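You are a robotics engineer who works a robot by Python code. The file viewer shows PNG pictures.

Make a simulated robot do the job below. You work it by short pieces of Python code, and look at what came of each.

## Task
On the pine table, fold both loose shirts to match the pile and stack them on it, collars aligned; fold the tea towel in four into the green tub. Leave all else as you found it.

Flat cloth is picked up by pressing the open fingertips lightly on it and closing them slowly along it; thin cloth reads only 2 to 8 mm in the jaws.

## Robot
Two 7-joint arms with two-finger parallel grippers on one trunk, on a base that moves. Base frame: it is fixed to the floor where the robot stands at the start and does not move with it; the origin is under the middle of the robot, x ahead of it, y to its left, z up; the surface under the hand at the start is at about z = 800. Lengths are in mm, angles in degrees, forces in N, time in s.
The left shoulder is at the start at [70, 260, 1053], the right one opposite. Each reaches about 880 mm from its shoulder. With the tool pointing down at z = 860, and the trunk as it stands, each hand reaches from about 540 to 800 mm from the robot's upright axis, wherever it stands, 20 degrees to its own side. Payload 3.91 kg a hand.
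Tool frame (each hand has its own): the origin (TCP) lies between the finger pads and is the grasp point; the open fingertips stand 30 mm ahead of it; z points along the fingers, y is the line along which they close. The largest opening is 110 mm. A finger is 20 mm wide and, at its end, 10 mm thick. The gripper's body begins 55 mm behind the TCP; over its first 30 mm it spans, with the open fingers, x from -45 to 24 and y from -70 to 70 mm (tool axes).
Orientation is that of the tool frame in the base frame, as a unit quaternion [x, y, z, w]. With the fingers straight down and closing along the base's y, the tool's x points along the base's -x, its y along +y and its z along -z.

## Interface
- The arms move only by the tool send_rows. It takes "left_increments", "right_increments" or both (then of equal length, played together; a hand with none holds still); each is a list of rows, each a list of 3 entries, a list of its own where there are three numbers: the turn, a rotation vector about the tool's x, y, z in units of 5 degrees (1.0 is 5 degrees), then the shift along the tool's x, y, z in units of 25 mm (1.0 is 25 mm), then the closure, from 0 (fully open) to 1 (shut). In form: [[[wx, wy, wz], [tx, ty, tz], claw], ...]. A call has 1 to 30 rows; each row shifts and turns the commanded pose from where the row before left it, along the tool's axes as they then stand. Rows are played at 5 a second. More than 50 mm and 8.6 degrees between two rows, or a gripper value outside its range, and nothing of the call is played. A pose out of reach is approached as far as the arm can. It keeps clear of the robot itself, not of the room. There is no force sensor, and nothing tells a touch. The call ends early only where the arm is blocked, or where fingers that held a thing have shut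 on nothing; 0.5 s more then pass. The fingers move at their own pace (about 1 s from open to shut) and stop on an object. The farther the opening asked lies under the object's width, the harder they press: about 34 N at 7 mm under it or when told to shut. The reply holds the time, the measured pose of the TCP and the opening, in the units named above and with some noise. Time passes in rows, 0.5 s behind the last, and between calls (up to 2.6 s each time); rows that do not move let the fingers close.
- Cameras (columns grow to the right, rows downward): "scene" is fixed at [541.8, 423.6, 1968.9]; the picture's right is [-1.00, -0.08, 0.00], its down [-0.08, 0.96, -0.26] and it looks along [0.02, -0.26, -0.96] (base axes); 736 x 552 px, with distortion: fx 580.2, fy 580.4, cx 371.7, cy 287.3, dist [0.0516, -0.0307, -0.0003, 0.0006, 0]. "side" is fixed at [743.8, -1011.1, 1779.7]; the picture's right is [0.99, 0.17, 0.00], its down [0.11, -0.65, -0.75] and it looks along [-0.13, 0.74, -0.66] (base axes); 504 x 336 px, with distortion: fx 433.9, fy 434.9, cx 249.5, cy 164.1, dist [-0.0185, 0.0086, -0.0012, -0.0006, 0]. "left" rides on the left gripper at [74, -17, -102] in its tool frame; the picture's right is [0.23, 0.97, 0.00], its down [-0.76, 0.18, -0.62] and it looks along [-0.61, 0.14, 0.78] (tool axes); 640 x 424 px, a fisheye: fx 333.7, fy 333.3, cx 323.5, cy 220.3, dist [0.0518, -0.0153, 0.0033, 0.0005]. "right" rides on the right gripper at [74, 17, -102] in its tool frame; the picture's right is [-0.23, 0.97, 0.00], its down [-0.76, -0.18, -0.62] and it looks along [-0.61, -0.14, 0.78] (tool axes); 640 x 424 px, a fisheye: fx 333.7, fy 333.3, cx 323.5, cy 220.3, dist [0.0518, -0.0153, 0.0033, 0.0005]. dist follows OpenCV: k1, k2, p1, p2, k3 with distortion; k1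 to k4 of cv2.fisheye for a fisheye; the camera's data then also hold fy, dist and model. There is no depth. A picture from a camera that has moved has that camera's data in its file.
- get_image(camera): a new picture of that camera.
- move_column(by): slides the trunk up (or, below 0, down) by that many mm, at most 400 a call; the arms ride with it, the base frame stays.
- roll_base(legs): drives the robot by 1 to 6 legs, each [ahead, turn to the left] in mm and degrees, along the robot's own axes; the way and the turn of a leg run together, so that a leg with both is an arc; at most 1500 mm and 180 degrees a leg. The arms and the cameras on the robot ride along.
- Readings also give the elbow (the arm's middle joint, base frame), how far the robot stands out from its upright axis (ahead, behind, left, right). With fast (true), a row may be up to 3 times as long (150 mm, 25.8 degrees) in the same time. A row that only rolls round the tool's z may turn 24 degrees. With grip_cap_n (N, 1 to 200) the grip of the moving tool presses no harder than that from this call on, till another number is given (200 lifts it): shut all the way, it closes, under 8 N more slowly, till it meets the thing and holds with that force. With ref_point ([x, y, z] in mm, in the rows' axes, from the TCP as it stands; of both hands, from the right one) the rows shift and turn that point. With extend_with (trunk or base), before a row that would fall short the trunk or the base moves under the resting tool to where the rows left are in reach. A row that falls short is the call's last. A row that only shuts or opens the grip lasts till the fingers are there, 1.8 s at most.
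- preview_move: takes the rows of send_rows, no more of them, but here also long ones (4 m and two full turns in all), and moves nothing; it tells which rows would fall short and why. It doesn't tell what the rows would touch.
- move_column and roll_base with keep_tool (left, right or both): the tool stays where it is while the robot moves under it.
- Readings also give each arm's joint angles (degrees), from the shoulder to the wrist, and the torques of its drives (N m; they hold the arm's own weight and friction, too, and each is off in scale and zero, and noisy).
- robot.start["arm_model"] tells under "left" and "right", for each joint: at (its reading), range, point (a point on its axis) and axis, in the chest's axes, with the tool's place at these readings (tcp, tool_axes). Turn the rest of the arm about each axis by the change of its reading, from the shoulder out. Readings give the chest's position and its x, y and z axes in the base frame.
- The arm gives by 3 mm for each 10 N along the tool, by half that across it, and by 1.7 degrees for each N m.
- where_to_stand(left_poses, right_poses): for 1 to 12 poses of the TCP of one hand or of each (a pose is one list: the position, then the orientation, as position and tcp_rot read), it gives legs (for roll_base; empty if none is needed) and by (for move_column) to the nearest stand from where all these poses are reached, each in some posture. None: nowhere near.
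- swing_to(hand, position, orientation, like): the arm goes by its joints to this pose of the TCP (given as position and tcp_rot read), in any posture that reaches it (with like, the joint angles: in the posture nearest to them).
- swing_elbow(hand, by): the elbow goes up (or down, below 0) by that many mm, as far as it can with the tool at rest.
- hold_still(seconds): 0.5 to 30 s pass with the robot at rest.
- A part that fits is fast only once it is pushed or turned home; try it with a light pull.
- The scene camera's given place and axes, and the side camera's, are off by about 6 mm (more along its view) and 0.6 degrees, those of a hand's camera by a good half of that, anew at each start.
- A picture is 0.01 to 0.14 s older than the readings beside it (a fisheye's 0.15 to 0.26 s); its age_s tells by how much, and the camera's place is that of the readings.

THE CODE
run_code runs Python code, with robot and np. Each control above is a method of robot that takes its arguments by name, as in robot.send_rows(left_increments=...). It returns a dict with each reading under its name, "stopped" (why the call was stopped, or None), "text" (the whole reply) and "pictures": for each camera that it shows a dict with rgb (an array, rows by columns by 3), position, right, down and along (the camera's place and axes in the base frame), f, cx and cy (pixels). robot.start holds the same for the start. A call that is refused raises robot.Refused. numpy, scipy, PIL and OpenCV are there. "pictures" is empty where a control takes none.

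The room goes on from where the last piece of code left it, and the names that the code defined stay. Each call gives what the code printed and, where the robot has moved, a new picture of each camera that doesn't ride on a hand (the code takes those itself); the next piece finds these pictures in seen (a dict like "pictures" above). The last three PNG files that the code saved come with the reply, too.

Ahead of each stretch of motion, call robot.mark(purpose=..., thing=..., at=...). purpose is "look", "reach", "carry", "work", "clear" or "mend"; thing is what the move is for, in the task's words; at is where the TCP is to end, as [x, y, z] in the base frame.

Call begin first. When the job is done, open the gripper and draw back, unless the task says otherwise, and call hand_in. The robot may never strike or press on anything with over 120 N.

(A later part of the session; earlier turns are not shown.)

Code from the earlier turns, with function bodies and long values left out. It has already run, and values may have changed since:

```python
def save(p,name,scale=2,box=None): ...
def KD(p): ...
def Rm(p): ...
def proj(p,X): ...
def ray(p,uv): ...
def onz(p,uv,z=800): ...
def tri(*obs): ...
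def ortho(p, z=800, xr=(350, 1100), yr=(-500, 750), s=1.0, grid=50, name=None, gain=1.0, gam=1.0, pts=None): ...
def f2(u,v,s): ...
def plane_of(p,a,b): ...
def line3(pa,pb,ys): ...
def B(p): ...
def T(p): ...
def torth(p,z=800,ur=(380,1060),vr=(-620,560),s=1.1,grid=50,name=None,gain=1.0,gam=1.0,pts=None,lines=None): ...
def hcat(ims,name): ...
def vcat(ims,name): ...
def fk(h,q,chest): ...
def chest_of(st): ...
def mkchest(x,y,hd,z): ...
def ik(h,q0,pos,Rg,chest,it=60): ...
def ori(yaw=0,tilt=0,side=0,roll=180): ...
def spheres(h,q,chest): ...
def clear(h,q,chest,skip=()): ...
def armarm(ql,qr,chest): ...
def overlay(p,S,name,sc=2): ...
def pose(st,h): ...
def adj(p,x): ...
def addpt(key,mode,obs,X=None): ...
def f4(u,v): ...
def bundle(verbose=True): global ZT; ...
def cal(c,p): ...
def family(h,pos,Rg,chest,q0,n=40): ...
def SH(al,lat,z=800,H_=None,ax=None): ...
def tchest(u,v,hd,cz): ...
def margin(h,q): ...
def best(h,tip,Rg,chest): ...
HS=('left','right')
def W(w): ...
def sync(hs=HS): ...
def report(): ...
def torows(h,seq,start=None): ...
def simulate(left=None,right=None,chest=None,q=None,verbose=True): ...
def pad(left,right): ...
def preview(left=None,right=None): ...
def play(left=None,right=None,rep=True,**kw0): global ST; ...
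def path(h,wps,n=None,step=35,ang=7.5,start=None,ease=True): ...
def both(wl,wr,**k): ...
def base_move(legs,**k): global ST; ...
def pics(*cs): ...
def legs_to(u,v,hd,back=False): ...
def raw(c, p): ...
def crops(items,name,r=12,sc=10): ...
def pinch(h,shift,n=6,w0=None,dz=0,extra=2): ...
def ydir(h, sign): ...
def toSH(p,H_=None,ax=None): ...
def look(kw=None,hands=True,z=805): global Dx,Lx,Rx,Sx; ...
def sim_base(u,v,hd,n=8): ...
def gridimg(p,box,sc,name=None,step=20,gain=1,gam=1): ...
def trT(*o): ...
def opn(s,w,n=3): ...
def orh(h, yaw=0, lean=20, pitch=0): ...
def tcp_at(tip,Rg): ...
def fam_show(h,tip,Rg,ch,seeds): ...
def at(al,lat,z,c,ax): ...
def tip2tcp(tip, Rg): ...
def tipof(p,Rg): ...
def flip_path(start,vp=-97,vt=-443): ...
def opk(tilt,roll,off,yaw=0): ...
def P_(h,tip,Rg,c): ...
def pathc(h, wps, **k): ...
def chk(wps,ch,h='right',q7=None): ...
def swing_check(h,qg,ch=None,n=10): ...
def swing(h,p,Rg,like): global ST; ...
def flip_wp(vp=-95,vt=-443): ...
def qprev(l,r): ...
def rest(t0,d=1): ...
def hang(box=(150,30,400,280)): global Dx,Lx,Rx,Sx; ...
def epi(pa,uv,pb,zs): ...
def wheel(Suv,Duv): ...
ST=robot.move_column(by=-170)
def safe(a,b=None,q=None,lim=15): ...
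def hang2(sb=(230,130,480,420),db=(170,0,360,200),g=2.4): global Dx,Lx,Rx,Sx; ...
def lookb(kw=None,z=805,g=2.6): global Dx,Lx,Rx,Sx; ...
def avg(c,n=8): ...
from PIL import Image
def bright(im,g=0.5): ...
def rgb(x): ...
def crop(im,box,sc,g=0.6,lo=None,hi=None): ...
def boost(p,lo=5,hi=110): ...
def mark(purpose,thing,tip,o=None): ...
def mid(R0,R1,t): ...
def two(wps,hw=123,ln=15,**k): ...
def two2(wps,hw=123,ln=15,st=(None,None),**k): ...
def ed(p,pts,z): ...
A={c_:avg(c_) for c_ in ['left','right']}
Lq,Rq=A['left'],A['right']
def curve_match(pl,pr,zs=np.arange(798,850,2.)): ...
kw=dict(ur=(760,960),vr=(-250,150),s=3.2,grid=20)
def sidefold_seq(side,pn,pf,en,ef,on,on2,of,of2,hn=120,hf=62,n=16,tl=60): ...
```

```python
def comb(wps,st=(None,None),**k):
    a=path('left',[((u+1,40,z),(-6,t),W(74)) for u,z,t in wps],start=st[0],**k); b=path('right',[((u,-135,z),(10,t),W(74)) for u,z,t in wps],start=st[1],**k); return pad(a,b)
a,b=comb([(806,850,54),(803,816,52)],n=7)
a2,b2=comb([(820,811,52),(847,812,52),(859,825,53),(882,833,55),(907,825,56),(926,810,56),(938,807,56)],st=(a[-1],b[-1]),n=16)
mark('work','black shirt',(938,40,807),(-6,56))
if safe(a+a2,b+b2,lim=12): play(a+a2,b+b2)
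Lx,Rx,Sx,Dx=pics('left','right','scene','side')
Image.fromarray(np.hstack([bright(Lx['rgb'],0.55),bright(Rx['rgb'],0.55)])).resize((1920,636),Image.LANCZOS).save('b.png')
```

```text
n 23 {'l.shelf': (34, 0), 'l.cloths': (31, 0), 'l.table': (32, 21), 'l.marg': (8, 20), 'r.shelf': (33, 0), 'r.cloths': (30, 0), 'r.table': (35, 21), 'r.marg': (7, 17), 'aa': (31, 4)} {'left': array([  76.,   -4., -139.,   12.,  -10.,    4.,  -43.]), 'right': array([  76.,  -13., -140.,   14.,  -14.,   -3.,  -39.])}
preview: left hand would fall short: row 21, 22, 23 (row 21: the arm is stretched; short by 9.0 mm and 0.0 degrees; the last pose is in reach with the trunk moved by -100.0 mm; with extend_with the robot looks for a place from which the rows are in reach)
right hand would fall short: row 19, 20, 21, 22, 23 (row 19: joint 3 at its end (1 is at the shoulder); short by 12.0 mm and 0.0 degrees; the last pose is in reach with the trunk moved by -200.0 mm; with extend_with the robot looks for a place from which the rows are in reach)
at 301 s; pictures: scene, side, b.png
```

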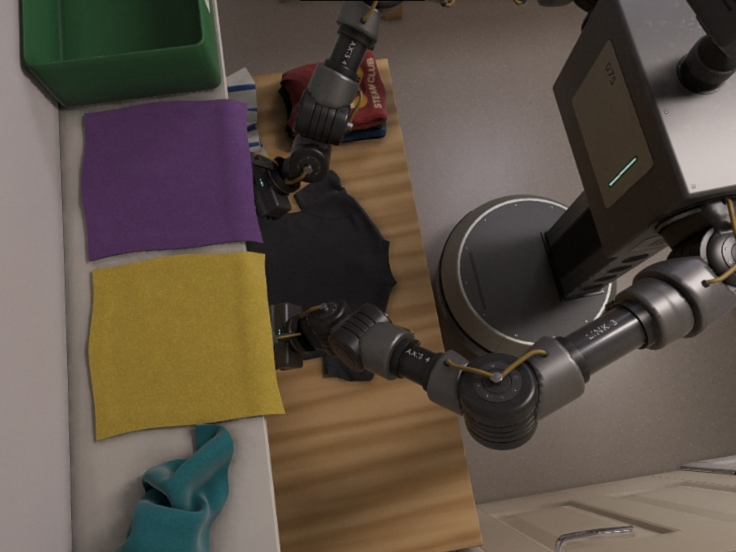

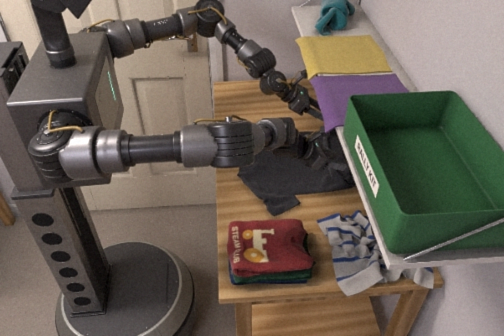

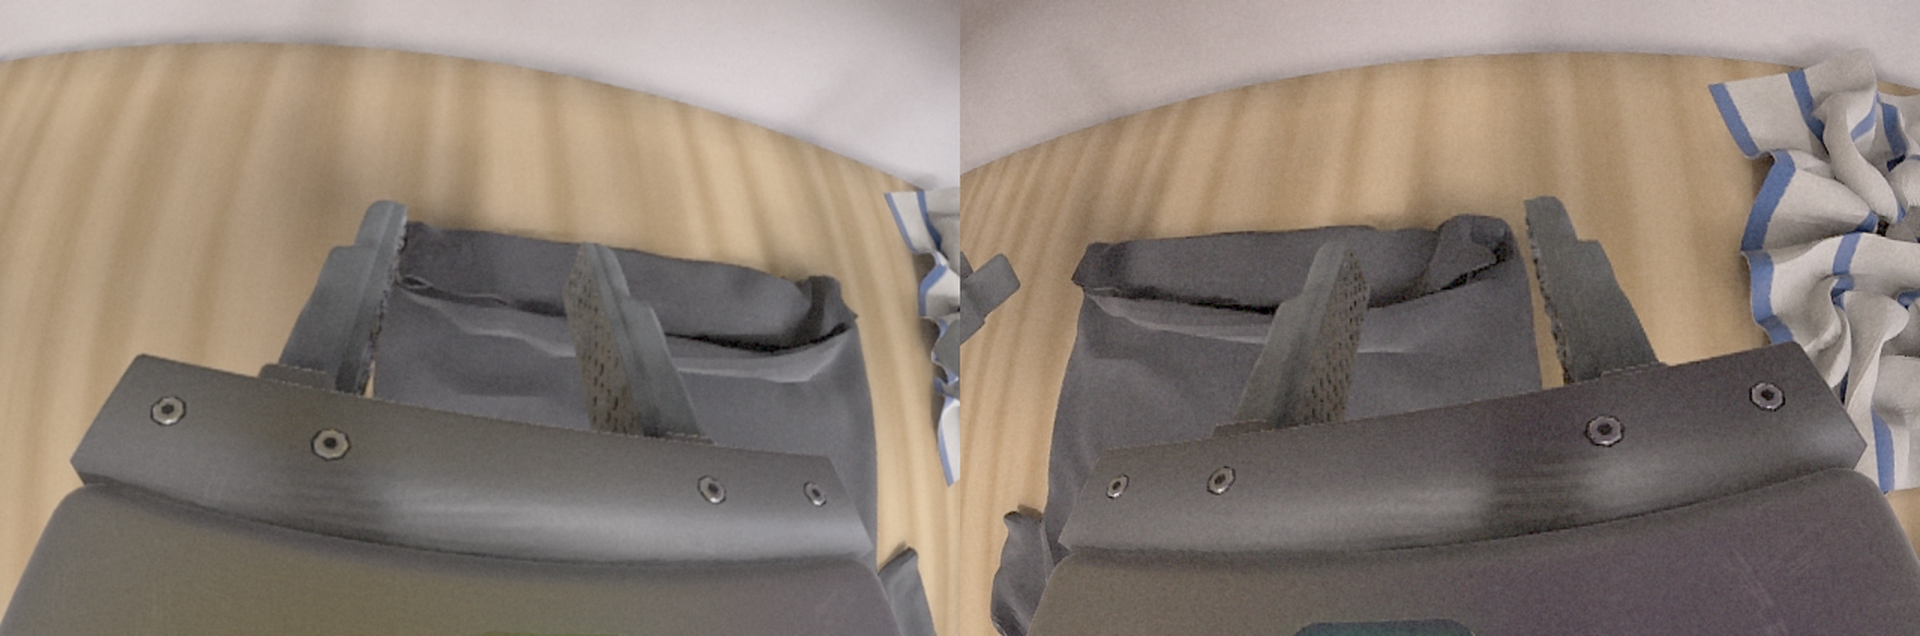

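```python
for (bu,bv,hd,cz) in [(75,-150,3,1090),(75,-150,8,1090),(102,-150,8,1090),(102,-150,3,1053)]:
    ch=tchest(bu,bv,hd,cz); print('LEFT fold',bu,bv,hd,cz)
    a,b=sidefold_seq(1,(545,175),(840,82),(545,-125),(840,-8),(-10,5,0),(-25,10,-28),(28,48,0),(28,48,-10),tl=58)
    simulate(a,b,chest=ch)
for (bu,bv,hd,cz) in [(75,-150,3,1090),(75,-150,-5,1090),(102,-150,-5,1090),(102,-150,3,1053)]:
    ch=tchest(bu,bv,hd,cz); print('RIGHT fold',bu,bv,hd,cz)
    a,b=sidefold_seq(-1,(560,-275),(840,-182),(560,-10),(840,-92),(10,5,0),(25,10,28),(-28,48,0),(-28,48,10),tl=58)
    simulate(a,b,chest=ch)
```

```text
LEFT fold 75 -150 3 1090
n 18 {'l.table': (43, 17), 'l.marg': (20, 2), 'r.shelf': (58, 9), 'r.cloths': (50, 8), 'r.table': (22, 0), 'r.pile': (33, 13), 'r.marg': (2, 4), 'r.ok': (-69, 0), 'aa': (-33, 16)} {'left': array([  99.,   20., -109.,  106.,  -43.,   10.,  -26.]), 'right': array([  71.,  -10.,  -64.,   46.,  -34.,  -49., -111.])}
LEFT fold 75 -150 8 1090
n 18 {'l.table': (43, 17), 'l.marg': (21, 2), 'r.shelf': (51, 12), 'r.cloths': (25, 12), 'r.table': (33, 0), 'r.marg': (2, 0), 'aa': (-27, 16)} {'left': array([  99.,   13., -108.,  100.,  -44.,   12.,  -29.]), 'right': array([  88.,   -3., -102.,   55.,  -43.,  -30.,  -64.])}
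LEFT fold 102 -150 8 1090
n 18 {'l.table': (43, 17), 'l.marg': (21, 2), 'r.shelf': (49, 14), 'r.cloths': (22, 11), 'r.table': (33, 0), 'r.marg': (6, 0), 'aa': (-23, 14)} {'left': array([  99.,   14., -108.,  107.,  -43.,    9.,  -26.]), 'right': array([  97.,   -6., -121.,   65.,  -41.,  -24.,  -42.])}
LEFT fold 102 -150 3 1053
n 18 {'l.table': (43, 17), 'l.marg': (17, 2), 'r.shelf': (58, 9), 'r.cloths': (50, 8), 'r.table': (32, 0), 'r.pile': (0, 14), 'r.marg': (2, 0), 'r.ok': (-2, 0), 'aa': (-33, 16)} {'left': array([ 104.,   21., -107.,  113.,  -44.,    9.,  -20.]), 'right': array([  71.,   -8.,  -59.,   57.,  -44.,  -57., -103.])}
RIGHT fold 75 -150 3 1090
n 18 {'l.shelf': (58, 9), 'l.cloths': (35, 6), 'l.table': (33, 0), 'l.marg': (20, 0), 'r.cloths': (67, 9), 'r.table': (43, 17), 'r.pile': (1, 0), 'r.marg': (13, 2), 'aa': (-31, 15)} {'left': array([  98.,    5., -124.,   71.,  -27.,  -18.,  -58.]), 'right': array([  94.,    4., -101.,   90.,  -49.,    6.,  -20.])}
RIGHT fold 75 -150 -5 1090
n 18 {'l.shelf': (52, 4), 'l.cloths': (27, 5), 'l.table': (33, 0), 'l.marg': (22, 15), 'r.cloths': (67, 9), 'r.table': (43, 17), 'r.pile': (1, 0), 'r.marg': (14, 0), 'aa': (-32, 15)} {'left': array([ 100.,   17., -125.,   82.,  -28.,  -25.,  -55.]), 'right': array([  94.,   -7., -101.,   80.,  -50.,   11.,  -26.])}
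RIGHT fold 102 -150 -5 1090
n 18 {'l.shelf': (46, 4), 'l.cloths': (21, 5), 'l.table': (33, 0), 'l.marg': (22, 17), 'r.cloths': (67, 9), 'r.table': (43, 17), 'r.pile': (1, 0), 'r.marg': (14, 0), 'aa': (-33, 15)} {'left': array([ 101.,   19., -125.,   89.,  -30.,  -29.,  -52.]), 'right': array([  94.,   -6., -100.,   87.,  -50.,    8.,  -22.])}
RIGHT fold 102 -150 3 1053
n 18 {'l.shelf': (56, 3), 'l.cloths': (30, 5), 'l.table': (33, 0), 'l.marg': (23, 0), 'r.cloths': (67, 9), 'r.table': (43, 17), 'r.pile': (1, 0), 'r.marg': (11, 0), 'aa': (-32, 15)} {'left': array([ 103.,    8., -121.,   80.,  -32.,  -21.,  -54.]), 'right': array([ 98.,   4., -99.,  97., -51.,   6., -13.])}
at 301 s; pictures: none, as the robot has not moved
```

```python
import time
def score(a,b,ch,q0=None,step=2):
    q=dict(q0 or {h:np.array(ST[h+'_joint angles']) for h in HS}); w={}
    idx=[0,0]+list(range(1,len(a),step))+[len(a)-1]
    for j,i in enumerate(idx):
        for h,s in(('left',a),('right',b)):
            q[h],e=ik(h,q[h],s[i][0],s[i][1],ch)
            if j==0: continue
            c_=clear(h,q[h],ch); c_['table']+=25; c_['marg']=margin(h,q[h]).min()*2.5; c_['ok']=100-e*2000
            for k,v in c_.items(): w[h[0]+'.'+k]=min(w.get(h[0]+'.'+k,1e9),v)
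        if j: w['aa']=min(w.get('aa',1e9),armarm(q['left'],q['right'],ch)+10)
    return w
t0=time.time()
ch=tchest(102,-150,8,1090)
for yf,tn,sn,yn in [(28,10,-28,-25),(40,10,-28,-25),(40,30,-28,-25),(40,30,-40,-10),(48,35,-35,-35),(40,40,-30,-45)]:
    a,b=sidefold_seq(1,(545,175),(840,82),(545,-125),(840,-8),(-10,10,0),(yn,tn,sn),(yf-5,48,0),(yf,48,-5),tl=58)
    w=score(a,b,ch); print(yf,tn,sn,yn,{k:round(v) for k,v in w.items() if v<45})
print(time.time()-t0)
```

```text
28 10 -28 -25 {'r.cloths': 19, 'r.marg': 8, 'aa': -7}
40 10 -28 -25 {'r.shelf': 35, 'r.cloths': 11, 'r.marg': 22, 'aa': 13}
40 30 -28 -25 {'l.marg': 43, 'r.shelf': 35, 'r.cloths': 11, 'r.marg': 22}
40 30 -40 -10 {'l.table': 38, 'l.marg': 36, 'r.shelf': 35, 'r.cloths': 11, 'r.marg': 22}
48 35 -35 -35 {'l.table': 42, 'l.marg': 43, 'r.shelf': 28, 'r.cloths': 6, 'r.marg': 27}
40 40 -30 -45 {'l.marg': 40, 'r.shelf': 35, 'r.cloths': 11, 'r.marg': 22}
0.18456172943115234
at 301 s; pictures: none, as the robot has not moved
```

```python
rng=np.random.default_rng(0)
def evalfold(side,ch,x):
    yf0,yf1,tf,tl,yn0,tn0,yn1,tn1=x
    if side>0: a,b=sidefold_seq(1,(545,175),(840,82),(545,-125),(840,-8),(-yn0,tn0,0),(-yn1,tn1,-28),(yf0,tf,0),(yf1,tf,-5),tl=tl)
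    else: a,b=sidefold_seq(-1,(560,-272),(840,-182),(560,-10),(840,-92),(yn0,tn0,0),(yn1,tn1,28),(-yf0,tf,0),(-yf1,tf,5),tl=tl)
    w=score(a,b,ch,step=3); return min(w.values()),w
lo=np.array([10,10,44,52,0,5,0,10]); hi=np.array([50,50,55,64,40,35,50,45])
def best(side,ch,n=40):
    x=np.array([30,32,48,58,15,15,25,32.]); s,w=evalfold(side,ch,x)
    for i in range(n):
        y=np.clip(x+rng.normal(size=8)*(hi-lo)*0.18*(rng.random(8)<0.5),lo,hi); s2,w2=evalfold(side,ch,y)
        if s2>s: x,s,w=y,s2,w2
    return s,x.round(0),{k:round(v) for k,v in w.items() if v<s+8}
t0=time.time()
for st in [(70,-140,2.4,1100),(100,-138,2.4,1100),(100,-138,2.4,1053),(70,-140,10,1100),(100,-140,10,1130),(70,-140,-6,1100)]:
    ch=tchest(*st); print(st); print('  L',best(1,ch)); print('  R',best(-1,ch))
print(time.time()-t0)
```

```text
(70, -140, 2.4, 1100)
  L (np.float64(10.73579713934488), array([44., 45., 55., 58., 35.,  7.,  5., 45.]), {'r.marg': 11})
  R (4, array([28., 27., 48., 59.,  3.,  5., 31., 32.]), {'r.pile': 4})
(100, -138, 2.4, 1100)
  L (np.float64(18.72475915981414), array([50., 33., 55., 59.,  0., 18.,  0., 17.]), {'l.marg': 23, 'r.cloths': 19, 'r.marg': 19})
  R (7, array([50., 30., 48., 58., 40.,  5.,  9., 19.]), {'r.pile': 7})
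(100, -138, 2.4, 1053)
  L (np.float64(17.291607375614852), array([50., 37., 51., 59., 19., 15., 30., 19.]), {'r.cloths': 19, 'r.marg': 17, 'aa': 18})
  R (3, array([36., 32., 48., 60., 21.,  7., 25., 18.]), {'r.pile': 3})
(70, -140, 10, 1100)
  L (35, array([36., 44., 54., 64.,  0., 15., 12., 41.]), {'l.marg': 42, 'r.cloths': 35, 'r.marg': 35})
  R (3, array([34., 30., 48., 55., 15.,  5., 40., 33.]), {'r.pile': 3})
(100, -140, 10, 1130)
  L (np.float64(29.116763702551868), array([26., 41., 55., 64.,  6., 14., 10., 38.]), {'l.marg': 30, 'r.cloths': 30, 'r.marg': 29})
  R (4, array([30., 30., 52., 64.,  0.,  6., 13., 28.]), {'r.pile': 4})
(70, -140, -6, 1100)
  L (np.float64(-703.6134082004995), array([17., 30., 55., 54., 18., 14., 11., 41.]), {'r.ok': -704})
  R (7, array([23., 20., 45., 64., 40.,  5., 30., 25.]), {'r.pile': 7, 'aa': 8})
24.445591688156128
at 301 s; pictures: none, as the robot has not moved
```

```python
for st in [(80,-137,9,1090),(90,-137,9,1090),(90,-137,9,1070)]:
    ch=tchest(*st); print(st)
    a,b=comb([(803,816,52),(847,812,52),(882,833,55),(926,810,57),(936,807,57)],n=16)
    print('  comb',{k:round(v) for k,v in score(a,b,ch).items() if v<50})
    print('  L',best(1,ch,30))
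```

```text
(80, -137, 9, 1090)
  comb {'l.shelf': 41, 'l.cloths': 36, 'l.marg': 49, 'r.shelf': 34, 'r.cloths': 16, 'aa': 39}
  L (np.float64(31.615875688578576), array([35., 27., 52., 62., 23., 17., 25., 34.]), {'r.cloths': 33, 'r.marg': 32})
(90, -137, 9, 1090)
  comb {'l.shelf': 41, 'l.cloths': 33, 'r.shelf': 32, 'r.cloths': 14, 'aa': 39}
  L (32, array([43., 21., 51., 63., 13., 11., 15., 37.]), {'r.cloths': 32, 'r.marg': 38})
(90, -137, 9, 1070)
  comb {'l.shelf': 41, 'l.cloths': 33, 'r.shelf': 32, 'r.cloths': 14, 'aa': 39}
  L (30, array([37., 16., 49., 61., 21., 28.,  1., 27.]), {'l.door': 31, 'l.marg': 33, 'r.cloths': 30, 'r.marg': 34, 'aa': 32})
at 301 s; pictures: none, as the robot has not moved
```

```python
mark('work','black shirt',(936,40,807),(-6,56))
base_move([[42.,0.]],keep_tool='both')
ST=robot.move_column(by=-62); sync(); report()
a,b=comb([(805,816,52)],n=4)
a2,b2=comb([(820,811,52),(847,812,52),(859,825,53),(882,833,55),(907,825,56),(926,810,56),(936,807,56)],st=(a[-1],b[-1]),n=16)
if safe(a+a2,b+b2,lim=12): play(a+a2,b+b2)
Lx,Rx,Sx,Dx=pics('left','right','scene','side')
Image.fromarray(np.hstack([bright(Lx['rgb'],0.55),bright(Rx['rgb'],0.55)])).resize((1920,636),Image.LANCZOS).save('b.png')
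```

```text
left tip [827.02  75.94 896.53] err [0. 0. 0.] w 50.4 q [  98.   26. -124.   89.  -22.  -37.  -46.] {'shelf': 29, 'cloths': 26, 'tub': 364, 'wall': 213, 'table': 116, 'door': 163, 'handle': 172, 'pile': 361}
right tip [ 823.78 -181.73  898.02] err [0. 0. 0.] w 49.9 q [  98.   13. -121.   86.  -31.  -41.  -35.] {'shelf': 27, 'cloths': 24, 'tub': 88, 'wall': 216, 'table': 118, 'door': 643, 'handle': 667, 'pile': 100}
base [  76.9  -139.65] 2.2 chest z 1164.7 aa 118 t 303.1 stopped None
left tip [826.65  76.55 835.03] err [0. 0. 0.] w 50.4 q [  98.   26. -125.   89.  -22.  -37.  -46.] {'shelf': 90, 'cloths': 69, 'tub': 396, 'wall': 213, 'table': 55, 'door': 162, 'handle': 140, 'pile': 356}
right tip [ 824.   -181.68  836.72] err [0. 0. 0.] w 49.9 q [  98.   13. -121.   86.  -32.  -41.  -36.] {'shelf': 81, 'cloths': 54, 'tub': 113, 'wall': 215, 'table': 57, 'door': 643, 'handle': 667, 'pile': 79}
base [  76.88 -139.75] 2.2 chest z 1102.7 aa 119 t 304.5 stopped None
n 20 {'l.cloths': (29, 13), 'l.table': (28, 19), 'l.marg': (23, 0), 'r.shelf': (42, 13), 'r.cloths': (22, 12), 'r.table': (28, 19), 'r.marg': (16, 19), 'aa': (31, 3)} {'left': array([  89.,    9., -124.,   48.,  -19.,  -15.,  -51.]), 'right': array([  86.,   -7., -122.,   35.,  -26.,  -15.,  -47.])}
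preview: every row is in reach
left tip [937.16  39.85 806.33] err [ 0.31  0.01 -0.57] w 74.1 q [  88.    9. -122.   48.  -20.  -15.  -53.] {'shelf': 60, 'cloths': 50, 'tub': 361, 'wall': 102, 'table': 28, 'door': 272, 'handle': 234, 'pile': 345}
right tip [ 935.04 -135.06  806.29] err [-0.89 -0.09 -0.67] w 73.8 q [  86.   -6. -121.   36.  -26.  -16.  -49.] {'shelf': 58, 'cloths': 49, 'tub': 130, 'wall': 104, 'table': 27, 'door': 593, 'handle': 665, 'pile': 107}
base [  76.88 -139.75] 2.2 chest z 1102.7 aa 33 t 309.0 stopped None
at 309 s; pictures: scene, side, b.png
```

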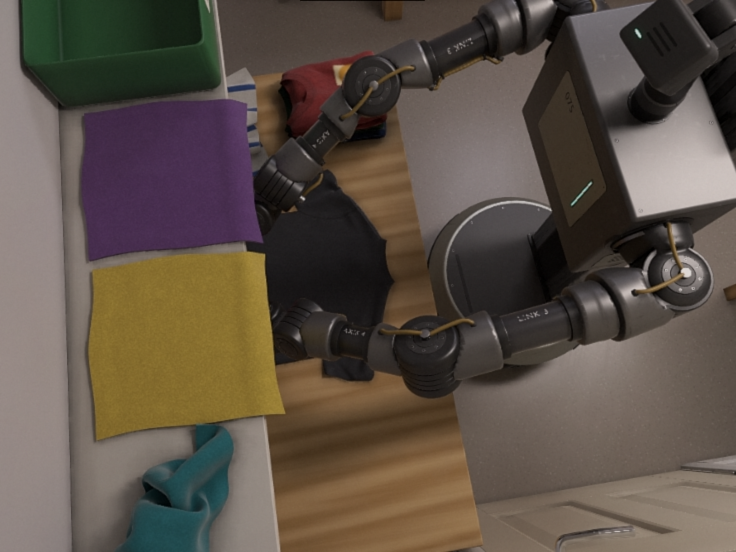

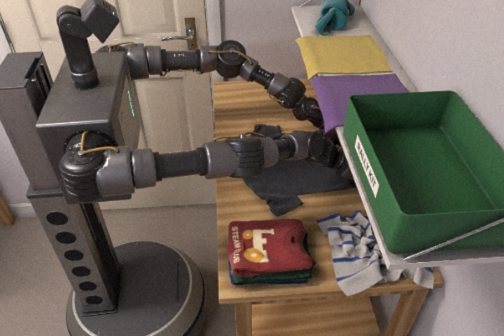

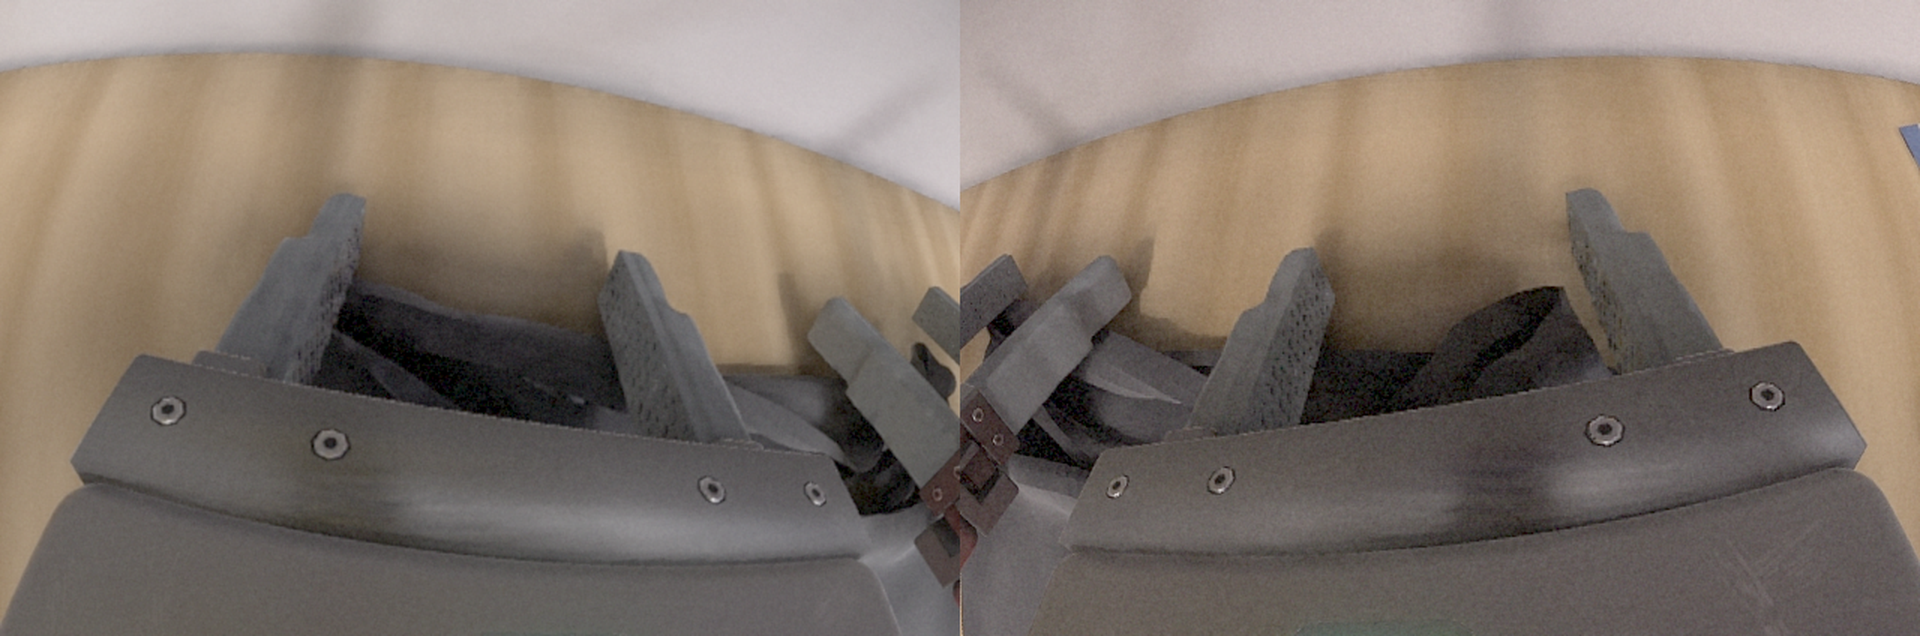

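```python
a=path('left',[((925,45,850),(-6,60),W(60)),((850,60,885),(-8,58),W(42)),((790,65,890),(-8,52),W(30))],n=11)
b=path('right',[((925,-140,850),(10,60),W(60)),((850,-160,885),(10,58),W(42)),((790,-170,890),(10,52),W(30))],n=11)
mark('clear','black shirt',(790,65,890),(-8,52))
if safe(a,b,lim=12): play(a,b)
A={c_:avg(c_,4) for c_ in ['left','right','scene']}
Image.fromarray(np.hstack([bright(A['left']['rgb'],0.55),bright(A['right']['rgb'],0.55)])).resize((1920,636),Image.LANCZOS).save('c.png')
kw=dict(ur=(760,960),vr=(-250,150),s=3.2,grid=20)
torth(boost(A['left'],5,110),z=810,name='a.png',**kw); torth(boost(A['right'],5,110),z=810,name='b.png',**kw)
```

```text
n 11 {'l.shelf': (32, 9), 'l.cloths': (14, 4), 'l.table': (40, 0), 'l.marg': (26, 0), 'r.shelf': (27, 3), 'r.cloths': (2, 4), 'r.table': (40, 0), 'r.marg': (18, 0), 'aa': (34, 0)} {'left': array([ 106.,   29., -119.,   98.,  -37.,  -33.,  -38.]), 'right': array([ 102.,   12., -111.,   91.,  -52.,  -37.,  -24.])}
preview: every row is in reach
at 309 s; pictures: scene, side, c.png, a.png, b.png
```

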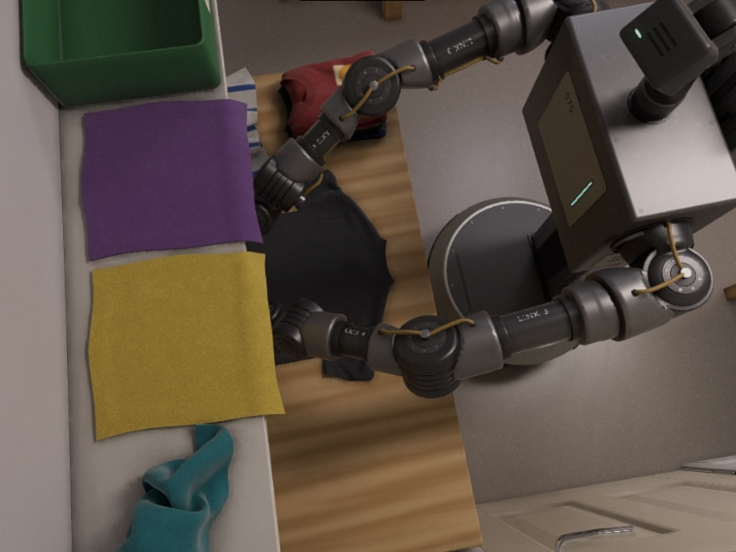

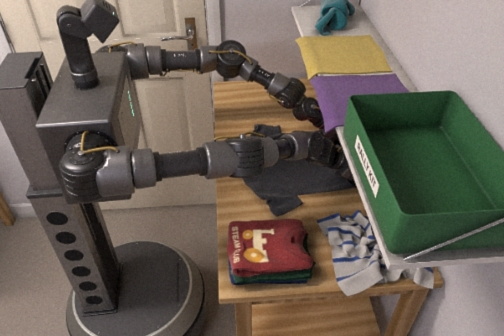

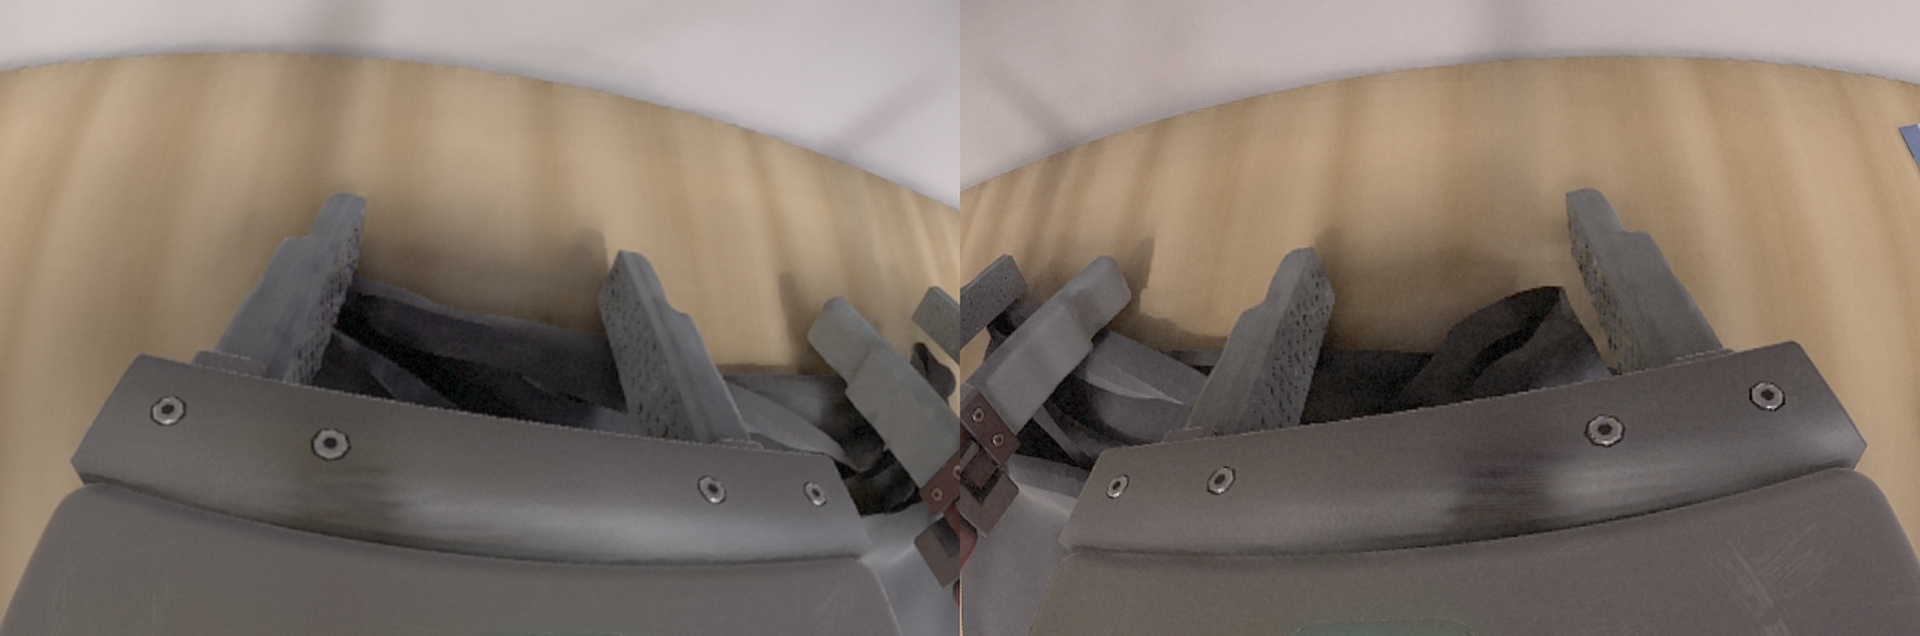

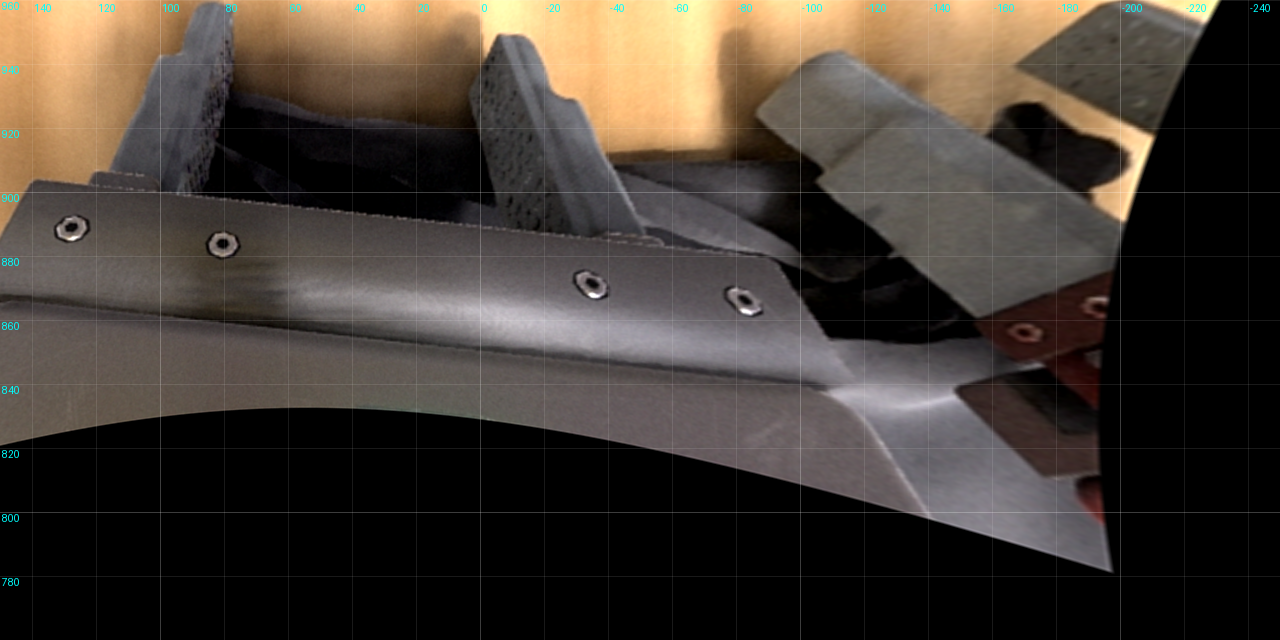

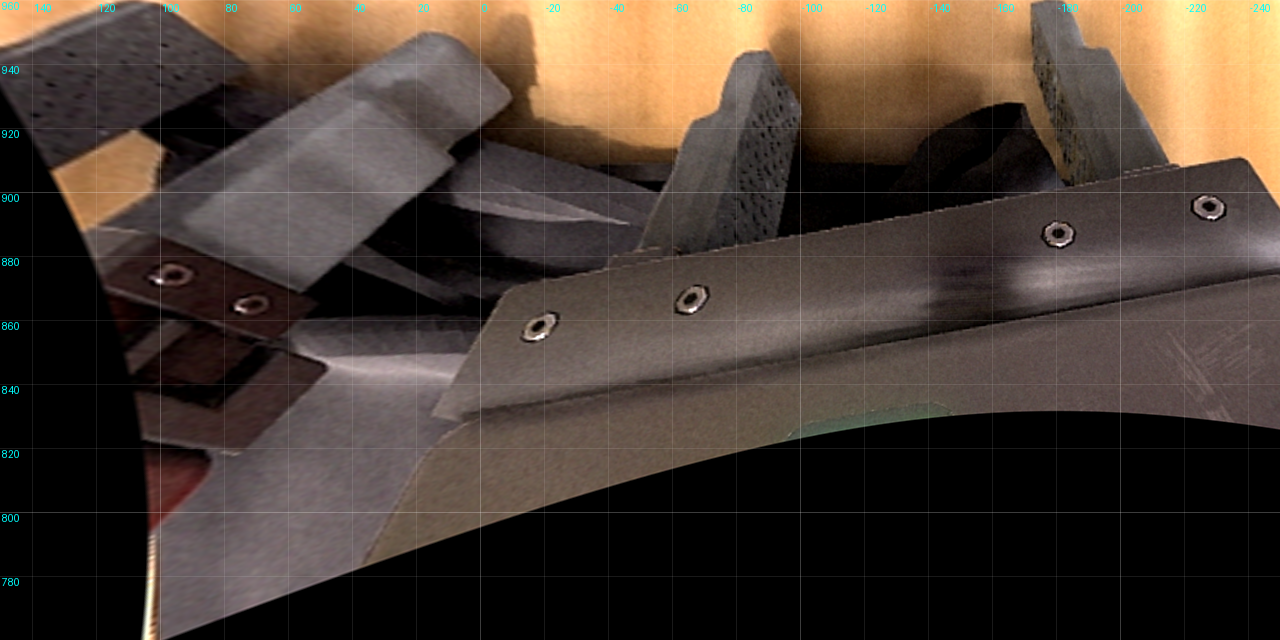

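```python
a=path('left',[((925,45,842),(-6,66),W(60)),((850,55,862),(-8,60),W(50)),((800,58,868),(-8,52),W(44))],n=10)
b=path('right',[((925,-140,842),(10,66),W(60)),((850,-150,862),(10,60),W(50)),((800,-152,868),(10,52),W(44))],n=10)
if safe(a,b,lim=12):
    play(a,b)
    A={c_:avg(c_,4) for c_ in ['left','right','scene']}
    Image.fromarray(np.hstack([bright(A['left']['rgb'],0.55),bright(A['right']['rgb'],0.55)])).resize((1920,636),Image.LANCZOS).save('c.png')
    torth(boost(A['left'],5,110),z=810,name='a.png',**kw); torth(boost(A['right'],5,110),z=810,name='b.png',**kw)
```

```text
n 10 {'l.cloths': (45, 4), 'l.table': (35, 0), 'l.marg': (23, 2), 'r.cloths': (31, 5), 'r.table': (35, 0), 'r.marg': (19, 0), 'aa': (35, 0)} {'left': array([ 103.,   27., -119.,   95.,  -35.,  -33.,  -40.]), 'right': array([  99.,    9., -110.,   86.,  -50.,  -38.,  -27.])}
preview: every row is in reach
left tip [801.04  57.4  867.  ] err [ 0.98 -0.54 -1.05] w 44.2 q [ 104.   26. -122.   94.  -33.  -33.  -39.] {'shelf': 53, 'cloths': 50, 'tub': 363, 'wall': 236, 'table': 94, 'door': 166, 'handle': 157, 'pile': 341}
right tip [ 799.62 -152.01  867.38] err [-0.26 -0.08 -0.55] w 43.9 q [ 100.    9. -113.   86.  -49.  -37.  -26.] {'shelf': 53, 'cloths': 46, 'tub': 127, 'wall': 237, 'table': 95, 'door': 610, 'handle': 626, 'pile': 113}
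base [  76.88 -139.75] 2.2 chest z 1102.1 aa 69 t 311.6 stopped None
at 312 s; pictures: scene, side, c.png, a.png, b.png
```

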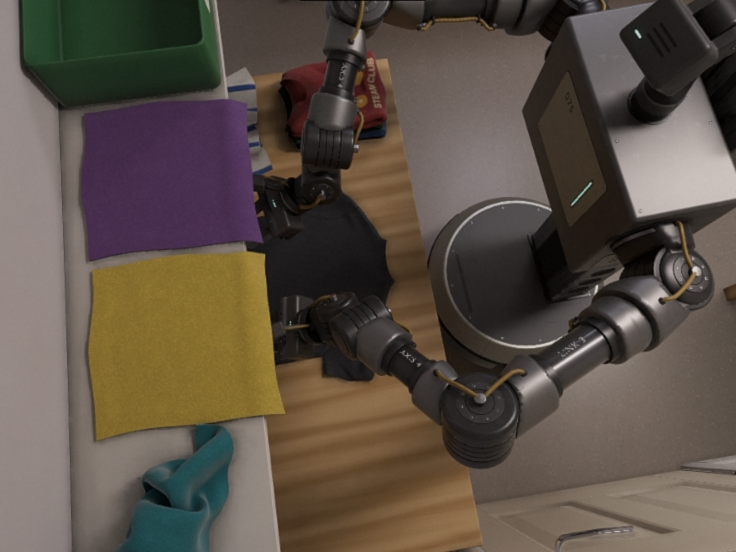

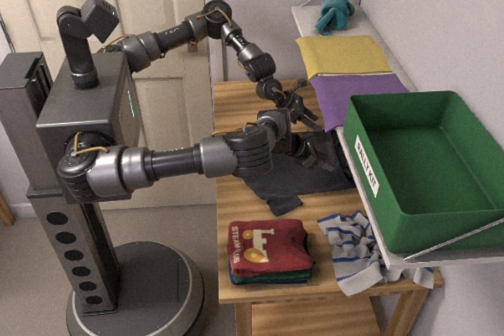

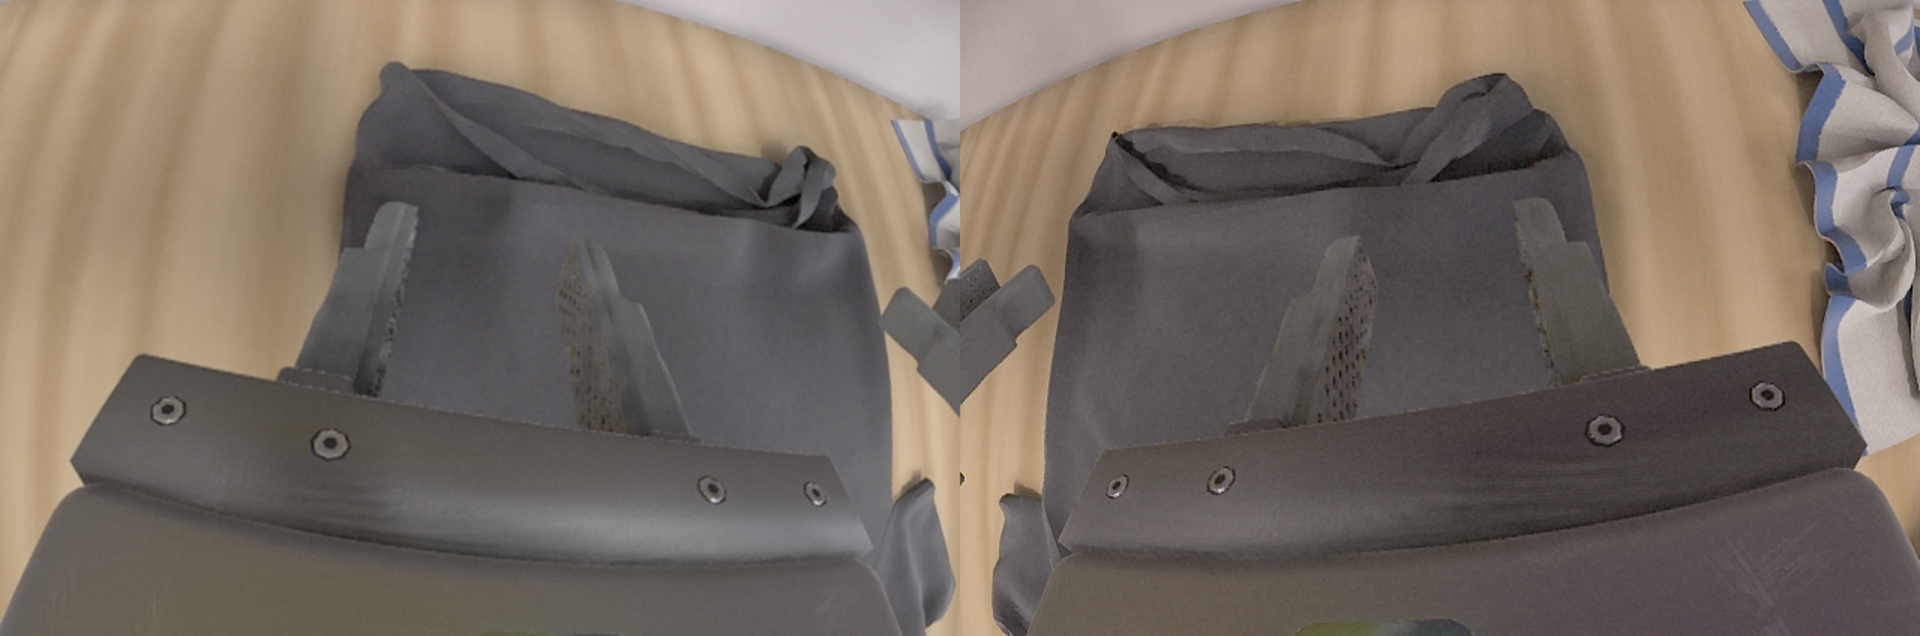

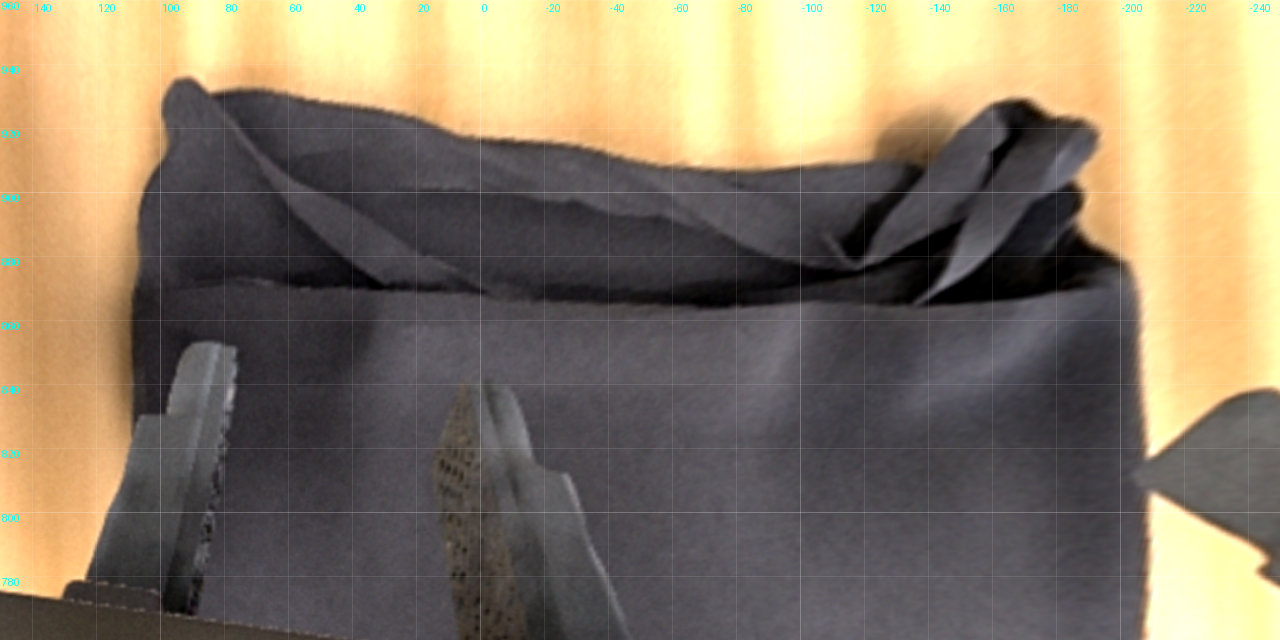

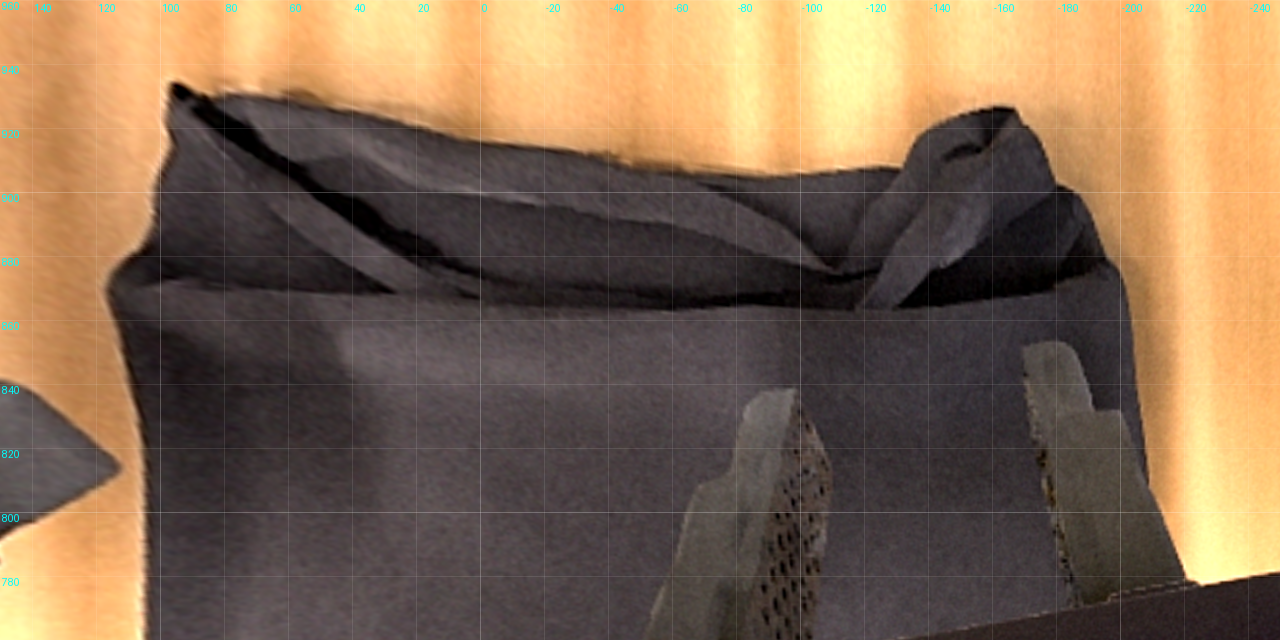

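```python
Lq,Rq=A['left'],A['right']
gridimg(Lq,(220,20,590,170),4.5,'a.png',step=20,gam=0.6); gridimg(Rq,(60,20,430,170),4.5,'b.png',step=20,gam=0.6)
print(trT((Lq,(264,42)),(Rq,(103,89)))); print(trT((Lq,(538,98)),(Rq,(364,50))))
```

```text
(array([931.5,  91.5, 811.7]), [1.0, 1.0])
(array([ 926. , -167.3,  810.8]), [1.5, 1.5])
at 312 s; pictures: a.png, b.png
```

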